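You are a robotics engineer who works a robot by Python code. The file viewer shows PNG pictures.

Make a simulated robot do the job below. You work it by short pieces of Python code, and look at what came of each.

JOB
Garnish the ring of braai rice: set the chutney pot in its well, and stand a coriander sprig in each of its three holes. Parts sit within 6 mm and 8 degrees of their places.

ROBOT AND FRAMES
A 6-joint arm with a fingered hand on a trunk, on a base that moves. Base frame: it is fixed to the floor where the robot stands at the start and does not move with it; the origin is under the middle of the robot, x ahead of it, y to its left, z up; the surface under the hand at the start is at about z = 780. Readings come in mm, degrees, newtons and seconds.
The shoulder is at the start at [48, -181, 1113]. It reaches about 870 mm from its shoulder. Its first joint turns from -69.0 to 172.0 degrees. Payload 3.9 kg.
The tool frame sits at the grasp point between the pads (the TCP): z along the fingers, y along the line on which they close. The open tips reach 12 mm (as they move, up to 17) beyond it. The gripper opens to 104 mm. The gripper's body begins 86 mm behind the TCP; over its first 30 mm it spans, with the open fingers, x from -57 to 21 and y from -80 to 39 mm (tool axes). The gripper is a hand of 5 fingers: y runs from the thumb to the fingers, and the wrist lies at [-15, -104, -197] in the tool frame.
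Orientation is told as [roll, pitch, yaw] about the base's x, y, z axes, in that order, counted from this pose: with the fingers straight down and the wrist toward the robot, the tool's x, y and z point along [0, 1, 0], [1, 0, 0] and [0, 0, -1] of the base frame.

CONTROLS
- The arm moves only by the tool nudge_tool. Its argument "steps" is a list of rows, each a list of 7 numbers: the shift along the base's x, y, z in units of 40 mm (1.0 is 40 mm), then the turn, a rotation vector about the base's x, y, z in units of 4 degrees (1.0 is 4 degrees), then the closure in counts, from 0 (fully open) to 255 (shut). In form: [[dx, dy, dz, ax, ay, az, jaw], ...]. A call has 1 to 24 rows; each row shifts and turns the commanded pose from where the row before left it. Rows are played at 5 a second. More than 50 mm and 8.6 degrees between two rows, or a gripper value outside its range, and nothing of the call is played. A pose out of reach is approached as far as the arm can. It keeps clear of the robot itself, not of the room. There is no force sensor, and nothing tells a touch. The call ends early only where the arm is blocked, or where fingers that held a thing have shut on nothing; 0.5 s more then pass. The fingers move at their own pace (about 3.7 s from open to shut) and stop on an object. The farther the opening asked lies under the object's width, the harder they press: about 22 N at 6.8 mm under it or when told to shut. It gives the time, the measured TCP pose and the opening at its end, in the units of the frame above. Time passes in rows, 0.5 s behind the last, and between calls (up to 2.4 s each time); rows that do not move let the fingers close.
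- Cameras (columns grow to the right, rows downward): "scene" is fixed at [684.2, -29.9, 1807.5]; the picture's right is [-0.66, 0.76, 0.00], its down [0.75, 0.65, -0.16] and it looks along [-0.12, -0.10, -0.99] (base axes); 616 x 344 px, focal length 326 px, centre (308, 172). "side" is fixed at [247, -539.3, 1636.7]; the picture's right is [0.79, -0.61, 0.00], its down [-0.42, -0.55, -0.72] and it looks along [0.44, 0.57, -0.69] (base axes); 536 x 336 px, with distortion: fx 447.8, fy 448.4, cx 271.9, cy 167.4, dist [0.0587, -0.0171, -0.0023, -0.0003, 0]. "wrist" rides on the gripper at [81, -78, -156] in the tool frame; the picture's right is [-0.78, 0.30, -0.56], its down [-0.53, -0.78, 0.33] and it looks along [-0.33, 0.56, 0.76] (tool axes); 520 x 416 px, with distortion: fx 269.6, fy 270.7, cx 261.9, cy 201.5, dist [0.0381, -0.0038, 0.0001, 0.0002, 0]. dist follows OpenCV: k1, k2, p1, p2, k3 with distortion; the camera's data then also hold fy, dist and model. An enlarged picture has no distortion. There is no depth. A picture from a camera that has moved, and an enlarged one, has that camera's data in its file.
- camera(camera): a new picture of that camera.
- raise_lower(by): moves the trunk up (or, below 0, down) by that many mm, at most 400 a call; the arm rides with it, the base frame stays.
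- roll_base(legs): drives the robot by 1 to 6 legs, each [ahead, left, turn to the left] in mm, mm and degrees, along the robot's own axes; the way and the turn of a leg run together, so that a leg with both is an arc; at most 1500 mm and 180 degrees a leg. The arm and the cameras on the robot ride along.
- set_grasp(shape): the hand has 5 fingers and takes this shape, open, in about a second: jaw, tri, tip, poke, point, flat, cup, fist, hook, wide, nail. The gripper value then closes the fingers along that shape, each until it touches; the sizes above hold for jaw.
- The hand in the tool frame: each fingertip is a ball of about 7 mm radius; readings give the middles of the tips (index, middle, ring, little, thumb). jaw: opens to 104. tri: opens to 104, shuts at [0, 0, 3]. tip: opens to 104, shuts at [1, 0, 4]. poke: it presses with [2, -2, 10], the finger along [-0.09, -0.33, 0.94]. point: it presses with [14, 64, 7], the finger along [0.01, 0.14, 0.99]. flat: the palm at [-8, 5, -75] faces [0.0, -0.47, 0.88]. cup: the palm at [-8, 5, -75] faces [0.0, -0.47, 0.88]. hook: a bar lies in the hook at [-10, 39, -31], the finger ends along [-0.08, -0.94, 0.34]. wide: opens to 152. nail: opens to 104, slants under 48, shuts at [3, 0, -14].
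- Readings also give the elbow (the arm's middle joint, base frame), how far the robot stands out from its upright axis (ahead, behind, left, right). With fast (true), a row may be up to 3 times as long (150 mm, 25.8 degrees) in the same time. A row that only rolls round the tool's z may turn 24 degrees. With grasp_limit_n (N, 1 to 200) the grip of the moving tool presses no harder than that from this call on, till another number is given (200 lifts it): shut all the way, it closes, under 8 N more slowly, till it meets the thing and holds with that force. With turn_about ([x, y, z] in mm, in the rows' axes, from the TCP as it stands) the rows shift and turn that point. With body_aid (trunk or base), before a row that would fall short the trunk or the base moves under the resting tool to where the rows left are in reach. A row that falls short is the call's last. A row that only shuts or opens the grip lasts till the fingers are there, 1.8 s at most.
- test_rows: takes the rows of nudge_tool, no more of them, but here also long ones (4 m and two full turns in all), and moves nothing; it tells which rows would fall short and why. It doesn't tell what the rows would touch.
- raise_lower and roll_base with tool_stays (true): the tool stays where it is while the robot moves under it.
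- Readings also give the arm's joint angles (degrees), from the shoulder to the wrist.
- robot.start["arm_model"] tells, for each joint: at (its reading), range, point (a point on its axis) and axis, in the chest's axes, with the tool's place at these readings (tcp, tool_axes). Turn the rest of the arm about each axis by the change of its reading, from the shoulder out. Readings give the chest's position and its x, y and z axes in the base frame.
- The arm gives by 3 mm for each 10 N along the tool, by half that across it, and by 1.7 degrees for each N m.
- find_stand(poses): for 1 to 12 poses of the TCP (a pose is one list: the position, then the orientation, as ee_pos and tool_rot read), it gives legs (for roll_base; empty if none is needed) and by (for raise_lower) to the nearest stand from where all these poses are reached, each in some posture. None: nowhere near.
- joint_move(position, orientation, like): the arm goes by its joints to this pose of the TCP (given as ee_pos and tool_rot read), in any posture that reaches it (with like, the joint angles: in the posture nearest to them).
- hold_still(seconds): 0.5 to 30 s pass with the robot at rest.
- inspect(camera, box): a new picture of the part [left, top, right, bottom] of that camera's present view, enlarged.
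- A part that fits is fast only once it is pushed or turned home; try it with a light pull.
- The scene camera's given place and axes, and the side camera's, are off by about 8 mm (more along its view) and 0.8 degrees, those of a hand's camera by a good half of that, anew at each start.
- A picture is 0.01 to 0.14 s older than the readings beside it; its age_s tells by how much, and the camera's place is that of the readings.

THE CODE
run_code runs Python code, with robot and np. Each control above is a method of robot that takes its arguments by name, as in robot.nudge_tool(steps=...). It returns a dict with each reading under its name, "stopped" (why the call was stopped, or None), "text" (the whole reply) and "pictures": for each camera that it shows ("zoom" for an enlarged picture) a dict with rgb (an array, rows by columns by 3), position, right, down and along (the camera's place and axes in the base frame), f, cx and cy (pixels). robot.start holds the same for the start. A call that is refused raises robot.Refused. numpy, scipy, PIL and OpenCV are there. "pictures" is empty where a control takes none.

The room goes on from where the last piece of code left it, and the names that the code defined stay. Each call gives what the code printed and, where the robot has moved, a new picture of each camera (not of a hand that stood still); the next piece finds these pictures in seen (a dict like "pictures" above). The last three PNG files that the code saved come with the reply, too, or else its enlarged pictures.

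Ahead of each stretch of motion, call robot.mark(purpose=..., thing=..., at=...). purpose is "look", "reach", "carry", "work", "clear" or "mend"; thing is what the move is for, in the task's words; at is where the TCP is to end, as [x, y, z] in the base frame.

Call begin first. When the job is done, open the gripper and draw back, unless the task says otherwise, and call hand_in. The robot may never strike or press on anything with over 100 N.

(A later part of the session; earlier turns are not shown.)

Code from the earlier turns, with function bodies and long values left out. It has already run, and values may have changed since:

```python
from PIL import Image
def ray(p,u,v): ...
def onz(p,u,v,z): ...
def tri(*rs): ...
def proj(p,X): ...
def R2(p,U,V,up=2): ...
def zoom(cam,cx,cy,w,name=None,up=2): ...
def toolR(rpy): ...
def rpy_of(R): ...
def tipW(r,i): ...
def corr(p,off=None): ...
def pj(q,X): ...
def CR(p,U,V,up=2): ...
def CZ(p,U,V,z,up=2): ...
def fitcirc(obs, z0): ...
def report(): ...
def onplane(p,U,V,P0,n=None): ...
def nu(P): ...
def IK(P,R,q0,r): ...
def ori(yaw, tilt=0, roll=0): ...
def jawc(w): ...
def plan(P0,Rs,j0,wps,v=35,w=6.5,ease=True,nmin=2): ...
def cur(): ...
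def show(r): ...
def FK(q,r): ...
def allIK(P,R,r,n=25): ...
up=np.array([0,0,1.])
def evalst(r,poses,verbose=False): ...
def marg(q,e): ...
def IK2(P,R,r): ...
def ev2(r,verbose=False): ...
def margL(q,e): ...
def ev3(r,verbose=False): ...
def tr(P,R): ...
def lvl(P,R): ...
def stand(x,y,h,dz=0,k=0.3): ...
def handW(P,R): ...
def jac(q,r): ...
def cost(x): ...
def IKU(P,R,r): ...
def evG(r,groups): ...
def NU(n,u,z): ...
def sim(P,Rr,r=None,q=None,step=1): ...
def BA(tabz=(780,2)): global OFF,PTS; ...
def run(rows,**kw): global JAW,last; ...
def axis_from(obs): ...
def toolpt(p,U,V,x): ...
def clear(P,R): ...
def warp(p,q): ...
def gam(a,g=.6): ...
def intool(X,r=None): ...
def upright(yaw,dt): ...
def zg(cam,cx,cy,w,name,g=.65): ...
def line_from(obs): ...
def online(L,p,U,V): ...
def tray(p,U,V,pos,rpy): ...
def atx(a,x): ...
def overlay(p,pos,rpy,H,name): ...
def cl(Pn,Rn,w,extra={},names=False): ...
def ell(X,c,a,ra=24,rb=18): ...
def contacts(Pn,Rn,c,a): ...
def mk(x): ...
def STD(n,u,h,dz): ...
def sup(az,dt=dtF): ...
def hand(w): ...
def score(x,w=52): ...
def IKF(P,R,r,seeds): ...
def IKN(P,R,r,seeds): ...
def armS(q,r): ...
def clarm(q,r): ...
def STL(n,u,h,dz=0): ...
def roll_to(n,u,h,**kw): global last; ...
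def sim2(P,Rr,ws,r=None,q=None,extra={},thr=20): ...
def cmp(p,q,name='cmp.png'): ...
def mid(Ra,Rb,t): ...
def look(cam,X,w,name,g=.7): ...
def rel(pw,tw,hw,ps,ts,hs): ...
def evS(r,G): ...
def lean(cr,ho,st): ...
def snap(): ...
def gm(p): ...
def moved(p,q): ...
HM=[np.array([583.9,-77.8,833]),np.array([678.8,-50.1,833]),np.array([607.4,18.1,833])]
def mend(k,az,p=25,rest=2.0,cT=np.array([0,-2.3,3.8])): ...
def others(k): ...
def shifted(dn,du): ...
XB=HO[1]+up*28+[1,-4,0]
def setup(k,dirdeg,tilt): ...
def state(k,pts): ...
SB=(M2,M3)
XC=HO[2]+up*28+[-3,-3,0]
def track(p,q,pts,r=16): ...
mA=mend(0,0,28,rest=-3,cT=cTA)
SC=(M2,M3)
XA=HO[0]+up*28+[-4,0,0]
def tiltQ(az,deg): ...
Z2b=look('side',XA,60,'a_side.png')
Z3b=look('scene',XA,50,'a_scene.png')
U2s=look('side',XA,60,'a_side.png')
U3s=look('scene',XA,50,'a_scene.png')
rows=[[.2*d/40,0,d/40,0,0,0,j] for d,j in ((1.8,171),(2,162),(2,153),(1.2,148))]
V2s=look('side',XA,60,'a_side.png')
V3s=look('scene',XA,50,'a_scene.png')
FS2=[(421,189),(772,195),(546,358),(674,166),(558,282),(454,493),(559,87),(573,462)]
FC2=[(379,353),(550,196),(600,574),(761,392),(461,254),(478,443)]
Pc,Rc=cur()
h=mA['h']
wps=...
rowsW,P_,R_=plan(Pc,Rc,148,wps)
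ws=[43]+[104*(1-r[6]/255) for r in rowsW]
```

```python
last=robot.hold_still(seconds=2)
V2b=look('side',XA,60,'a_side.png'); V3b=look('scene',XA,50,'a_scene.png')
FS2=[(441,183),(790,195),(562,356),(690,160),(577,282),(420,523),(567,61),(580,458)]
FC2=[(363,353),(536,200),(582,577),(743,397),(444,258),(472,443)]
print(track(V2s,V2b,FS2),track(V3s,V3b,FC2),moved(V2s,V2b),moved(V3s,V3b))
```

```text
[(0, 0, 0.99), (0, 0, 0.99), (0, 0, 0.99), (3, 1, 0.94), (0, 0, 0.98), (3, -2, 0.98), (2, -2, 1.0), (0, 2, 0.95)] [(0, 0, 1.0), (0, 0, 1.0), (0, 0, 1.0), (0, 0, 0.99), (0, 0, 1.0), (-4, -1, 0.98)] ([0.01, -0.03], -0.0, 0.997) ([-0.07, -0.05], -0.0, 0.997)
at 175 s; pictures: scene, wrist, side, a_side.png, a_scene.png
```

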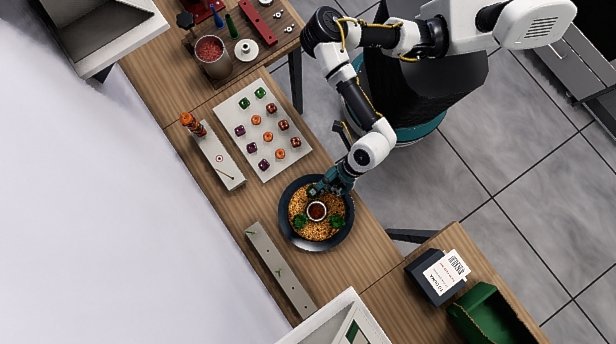

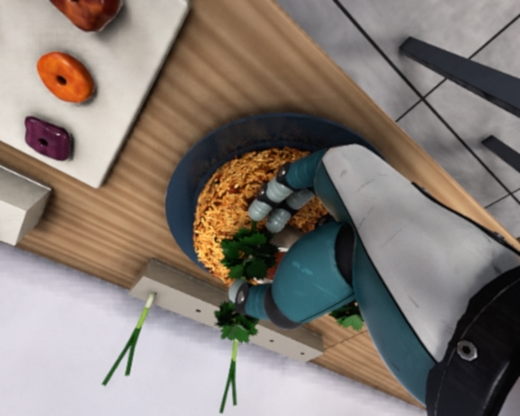

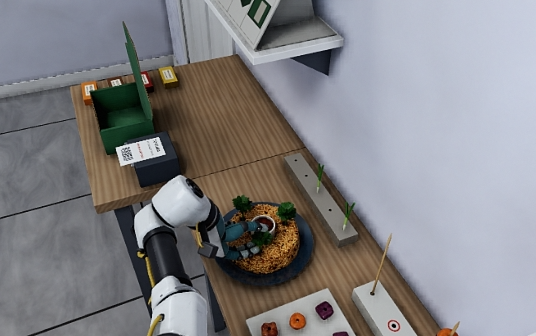

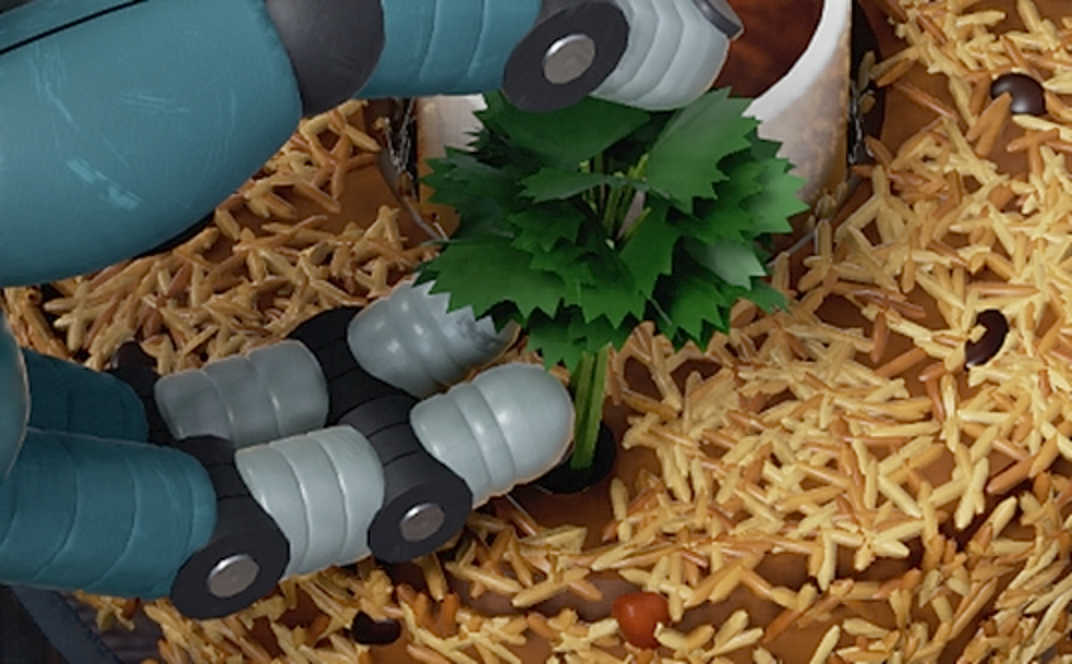

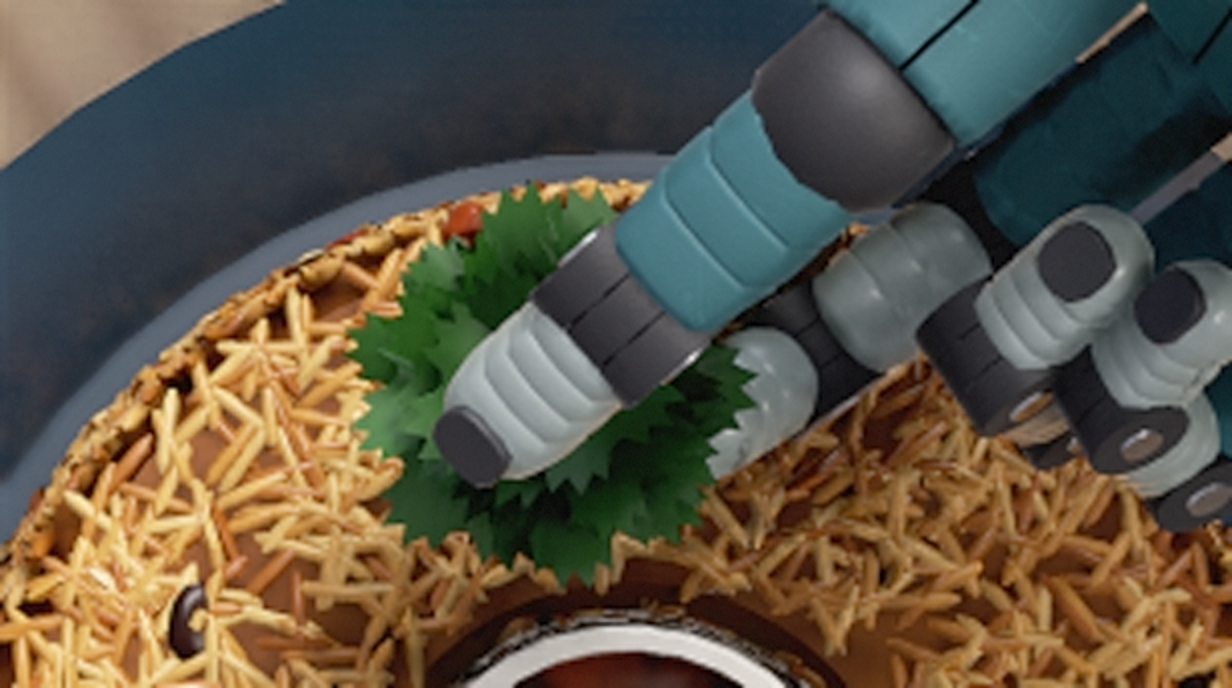

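```python
wps=[(Pc+up*4-h*3.5,Rc,141,3),(Pc+up*6.5-h*18,Rc,140,9),(Pc+up*10-h*45,Rc,134,16),(Pc+up*30-h*85,tiltQ(0,-2)@Rc,70,24),(Pc+up*55-h*120,tiltQ(0,-5)@Rc,0,24)]
rowsW,P_,R_=plan(Pc,Rc,148,wps)
robot.mark(purpose="clear",thing="garnished ring of braai rice",at=[float(x) for x in wps[-1][0]])
run(rowsW)
FA=(look('side',XA,60,'a_side.png'),look('scene',XA,50,'a_scene.png'))
print('A',track(V2b,FA[0],FS2[:5]),track(V3b,FA[1],FC2[:5]))
FB=(look('side',XB,60,'t.png'),look('scene',XB,50,'t.png'));FCc=(look('side',XC,60,'t.png'),look('scene',XC,50,'t.png'))
for n,a,b in (('B',SB,FB),('C',SC,FCc)):
    for i in (0,1):
        try: print(n,i,moved(a[i],b[i]))
        except Exception as e: print(n,i,'err')
ctr=np.mean(HM,0)+up*20
G1=look('side',ctr,150,'g1.png');G2=look('scene',ctr,130,'g2.png')
```

```text
{'stopped': None, 'clock': 177.4, 'ee_pos': [467.6, -46.7, 932.0], 'tool_rot': [-13.1, 72.5, 154.1], 'opening': 95.8, 'fingertips': [[8.4, 58.1, 3.1], [-8.0, 58.4, 4.2], [-24.6, -6.8, -55.1], [-36.2, -8.2, -62.3], [-0.1, -58.4, 0.4]], 'joint angles': [36.5, 141.9, 0.0, 134.8, 99.6, -70.0, -70.0], 'elbow': [190.4, -291.7, 1161.0], 'chest position': [-115.9, -65.5, 914.7], 'robot x, y, heading': [-173.7, -132.4, 51.8]}
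A [(28, 27, 0.53), (0, 0, 0.98), (-2, 0, 0.68), (4, 0, 0.84), (0, 0, 0.95)] [(0, 0, 1.0), (0, 0, 0.99), (0, 1, 0.96), (1, 1, 0.81), (0, 0, 0.99)]
B 0 ([-0.22, 0.19], -0.2, 0.975)
B 1 ([0.21, -0.26], -0.1, 0.953)
C 0 ([0.07, -0.7], 0.2, 0.99)
C 1 ([0.11, 0.97], 0.0, 0.989)
at 181 s; pictures: scene, wrist, side, t.png, g1.png, g2.png
```

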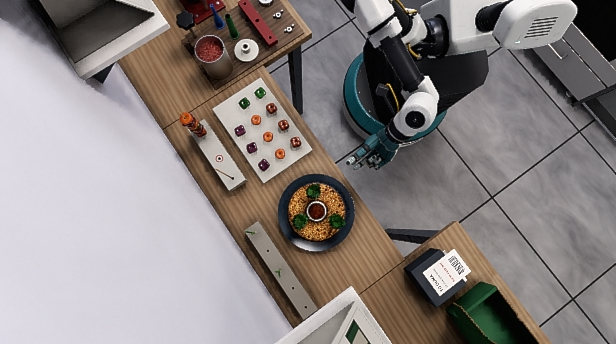

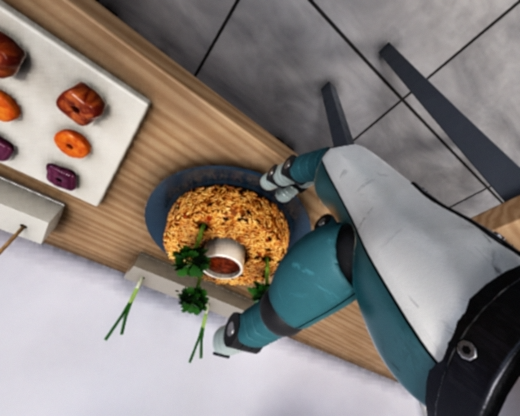

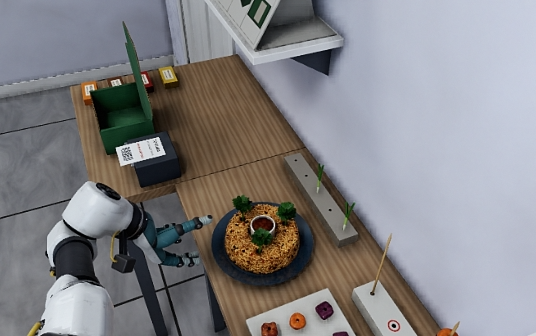

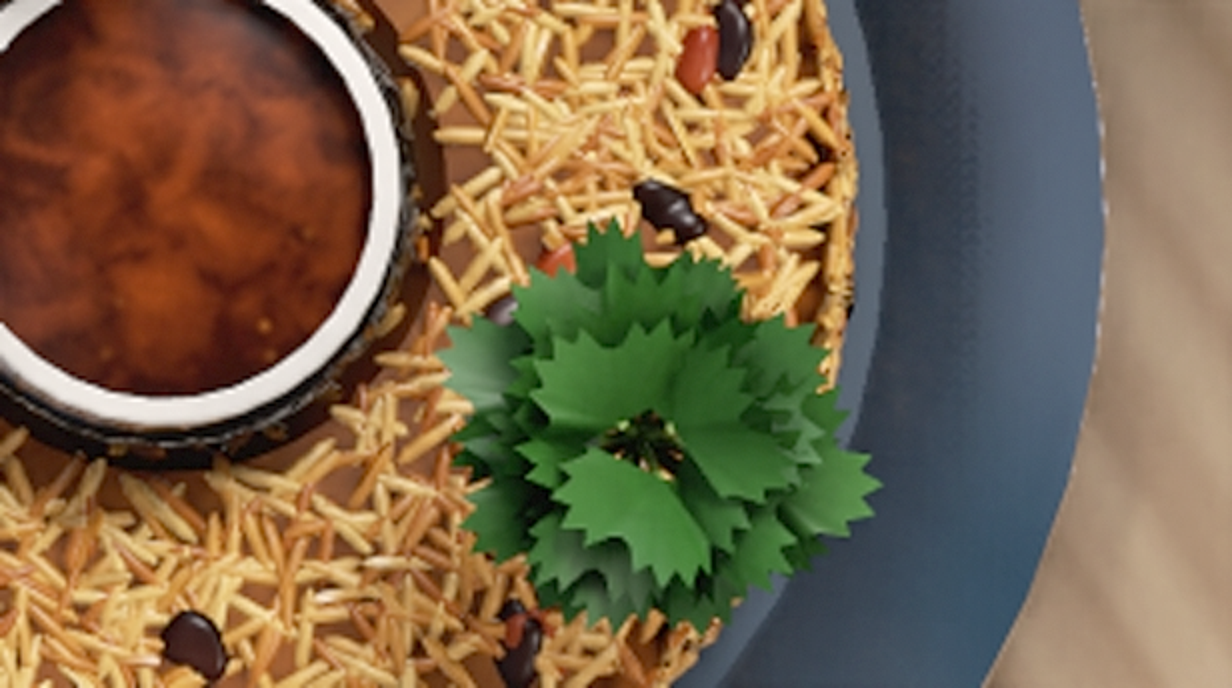

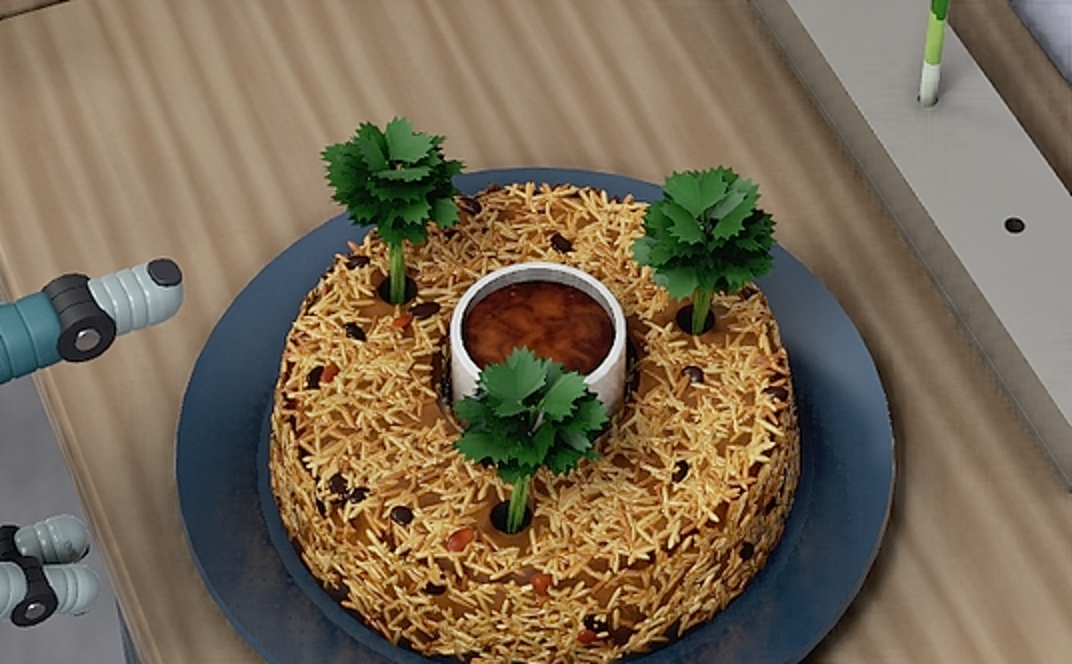

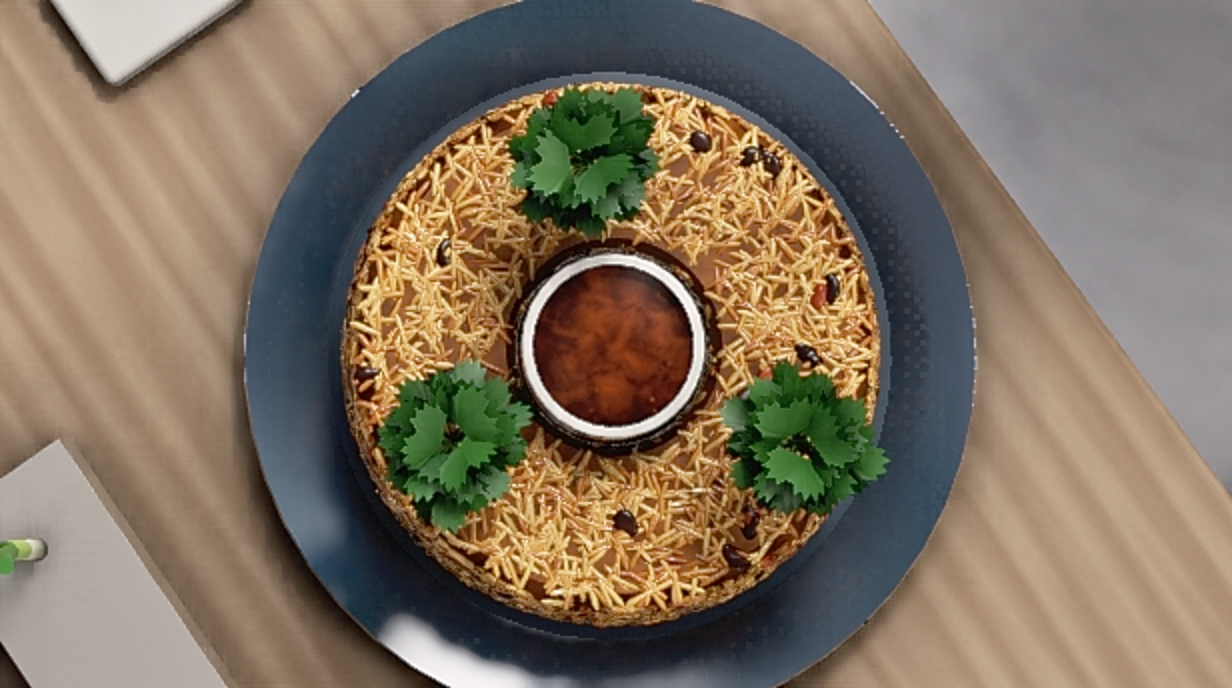

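```python
def allpics(): return {n:(look('side',X,60,'t.png'),look('scene',X,50,'t.png')) for n,X in (('A',XA),('B',XB),('C',XC))}
E0={'A':FA,'B':FB,'C':FCc}
last=robot.hold_still(seconds=8)
E1=allpics()
for n in 'ABC': print(n,[moved(E0[n][i],E1[n][i]) for i in (0,1)])
from PIL import ImageDraw
for i,nm in ((0,'f_side.png'),(1,'f_scene.png')):
    tiles=[]
    for k,n in enumerate('ABC'):
        z=E1[n][i];im=Image.fromarray(gam(z['rgb'],.7));im=im.resize((im.width*2,im.height*2),Image.BICUBIC);d=ImageDraw.Draw(im)
        c=corr(z)
        for r,col in ((0.3,'red'),(9,'yellow'),(24,'cyan')):
            pts=[tuple(proj(c,HM[k]+up*47+r*np.array([np.cos(a),np.sin(a),0]))[0]*2) for a in np.linspace(0,2*np.pi,50)];d.line(pts,fill=col,width=2)
        d.line([tuple(proj(c,HM[k])[0]*2),tuple(proj(c,HM[k]+up*47)[0]*2)],fill='red')
        m=gm(z)>0;H,W=m.shape;yy,xx=np.mgrid[:H,:W];m&=np.hypot(xx-W/2,yy-H/2)<170
        cx_,cy_=xx[m].mean()*2,yy[m].mean()*2;d.ellipse([cx_-4,cy_-4,cx_+4,cy_+4],fill='white')
        if i==1:
            v=proj(c,HM[k]+up*47)[0]*2;s=np.linalg.norm(HM[k]+up*47-c['position'])/c['f']/2;o=(np.array([cx_,cy_])-v)*s;print(n,o.round(1),round(np.linalg.norm(o),1),'tilt',round(np.degrees((np.linalg.norm(o)-1.9)/51),1))
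        tiles.append(im.crop((im.width//2-280,0,im.width//2+280,im.height)))
    T=Image.new('RGB',(560*3,tiles[0].height))
    for k,t in enumerate(tiles): T.paste(t,(560*k,0))
    T.save(nm)
```

```text
A [([-0.0, -0.0], -0.0, 1.0), ([-0.0, -0.0], 0.0, 1.0)]
B [([-0.0, 0.0], 0.0, 1.0), ([0.0, 0.0], -0.0, 1.0)]
C [([0.0, -0.0], -0.0, 1.0), ([-0.0, 0.0], -0.0, 1.0)]
A [-4.8  2.8] 5.6 tilt 4.1
B [-2.7 -2.9] 4.0 tilt 2.3
C [1.9 6.6] 6.9 tilt 5.6
at 194 s; pictures: scene, wrist, side, t.png, f_side.png, f_scene.png
```

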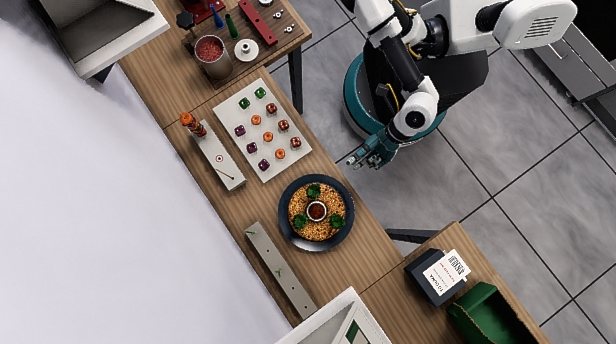

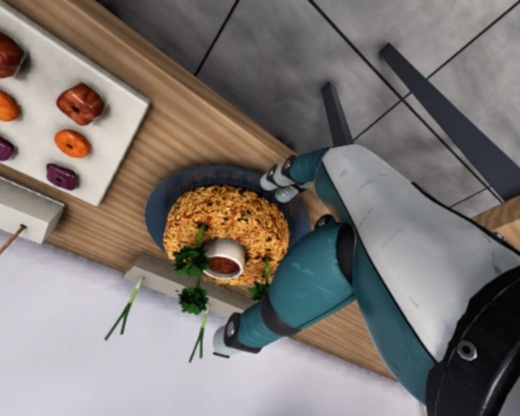

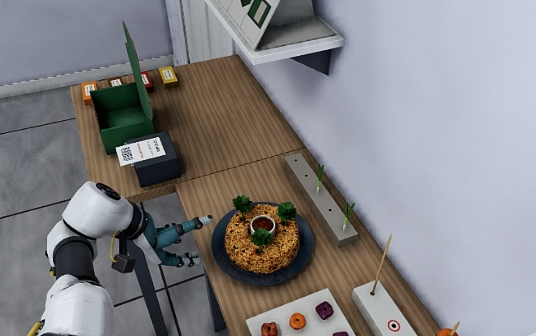

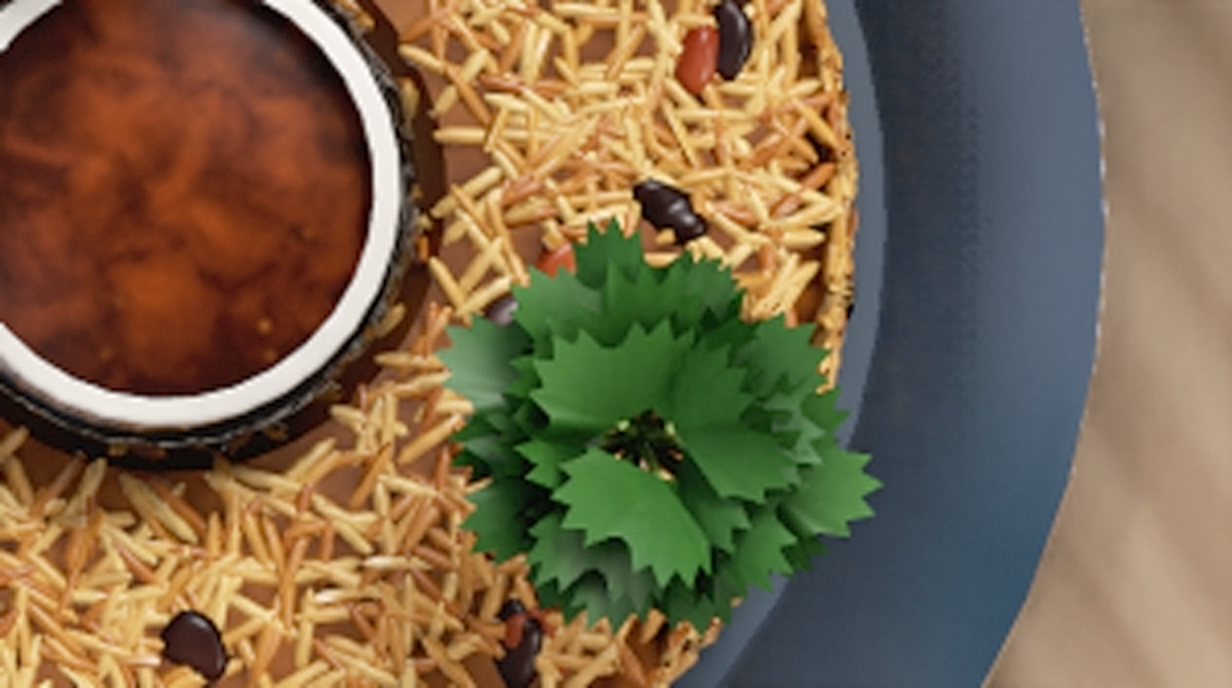

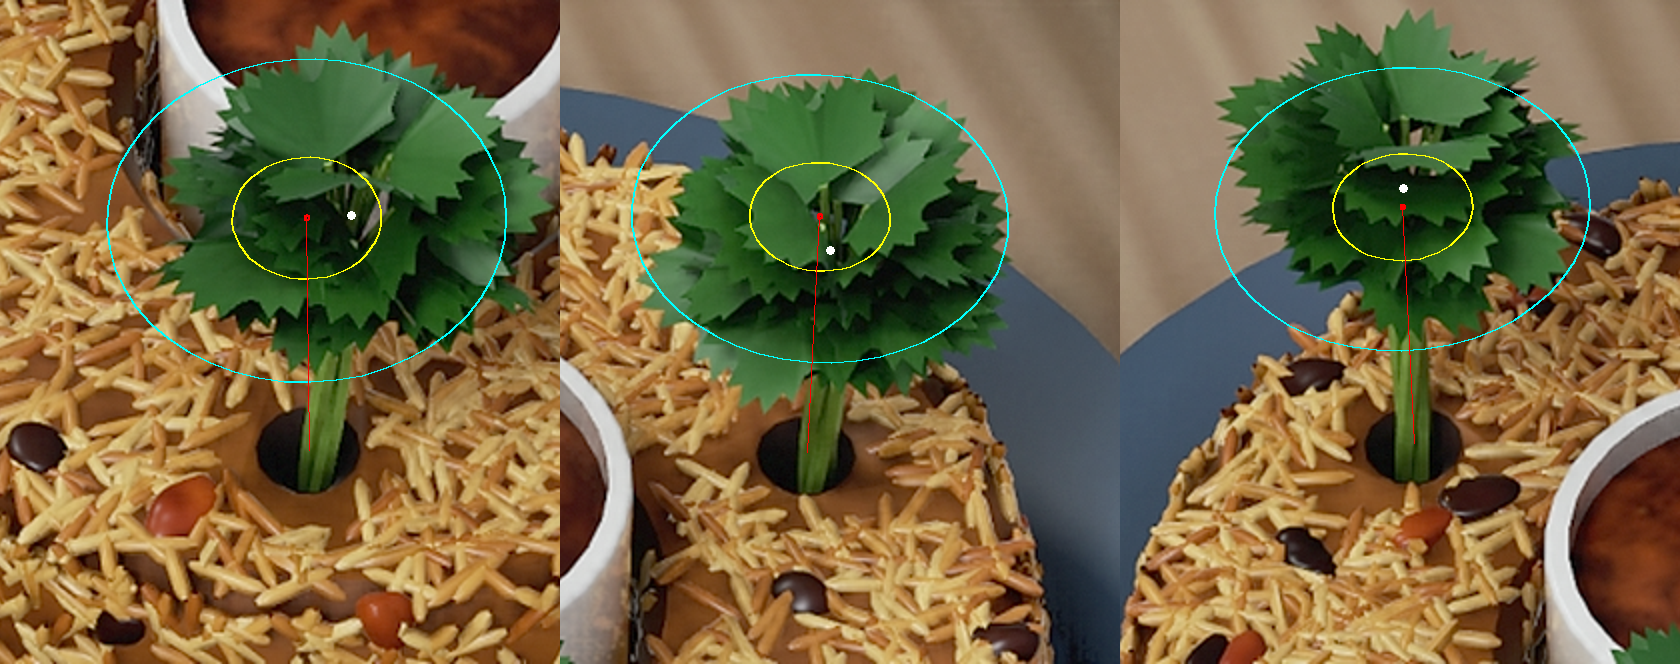

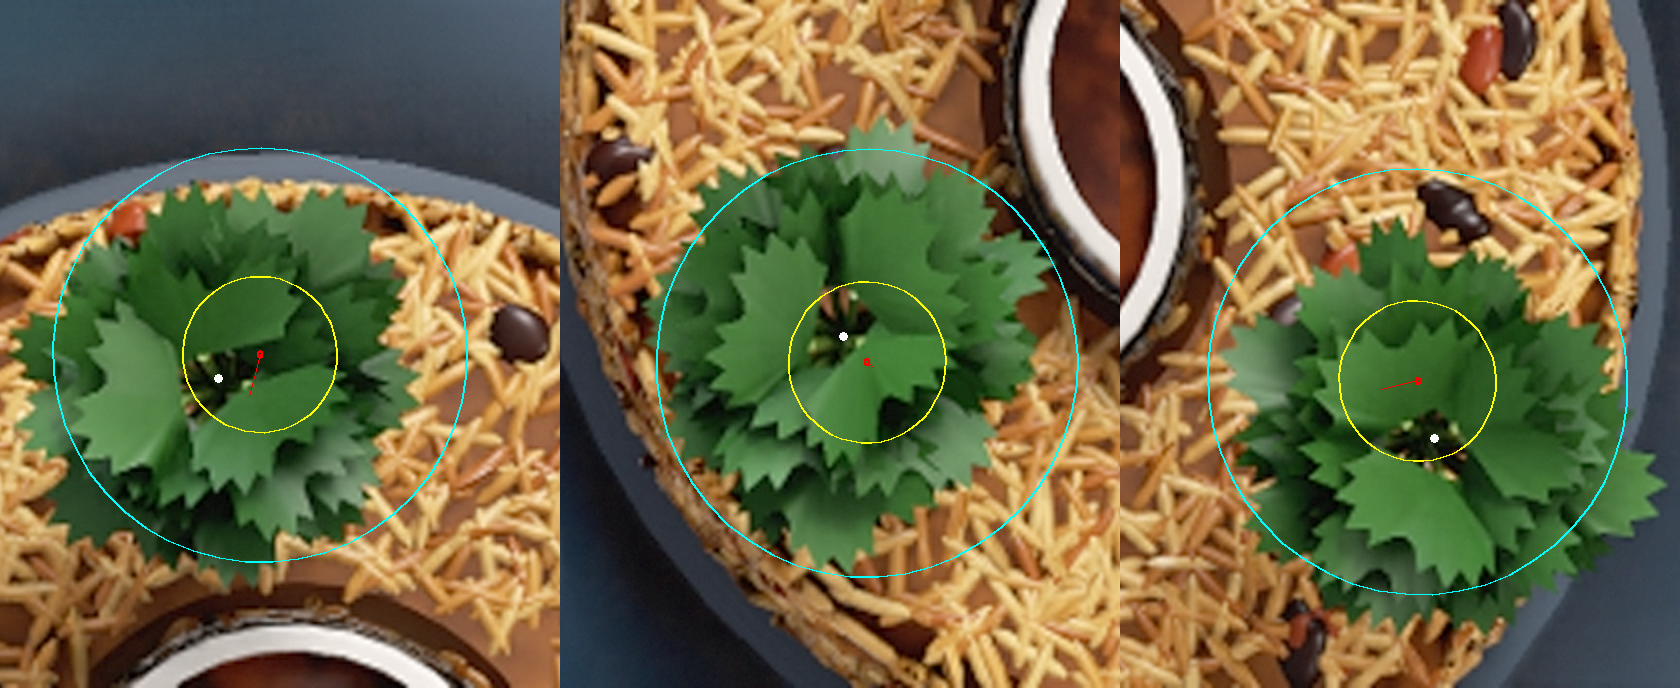

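Request:
hand_in()

```text
Handed in.
```

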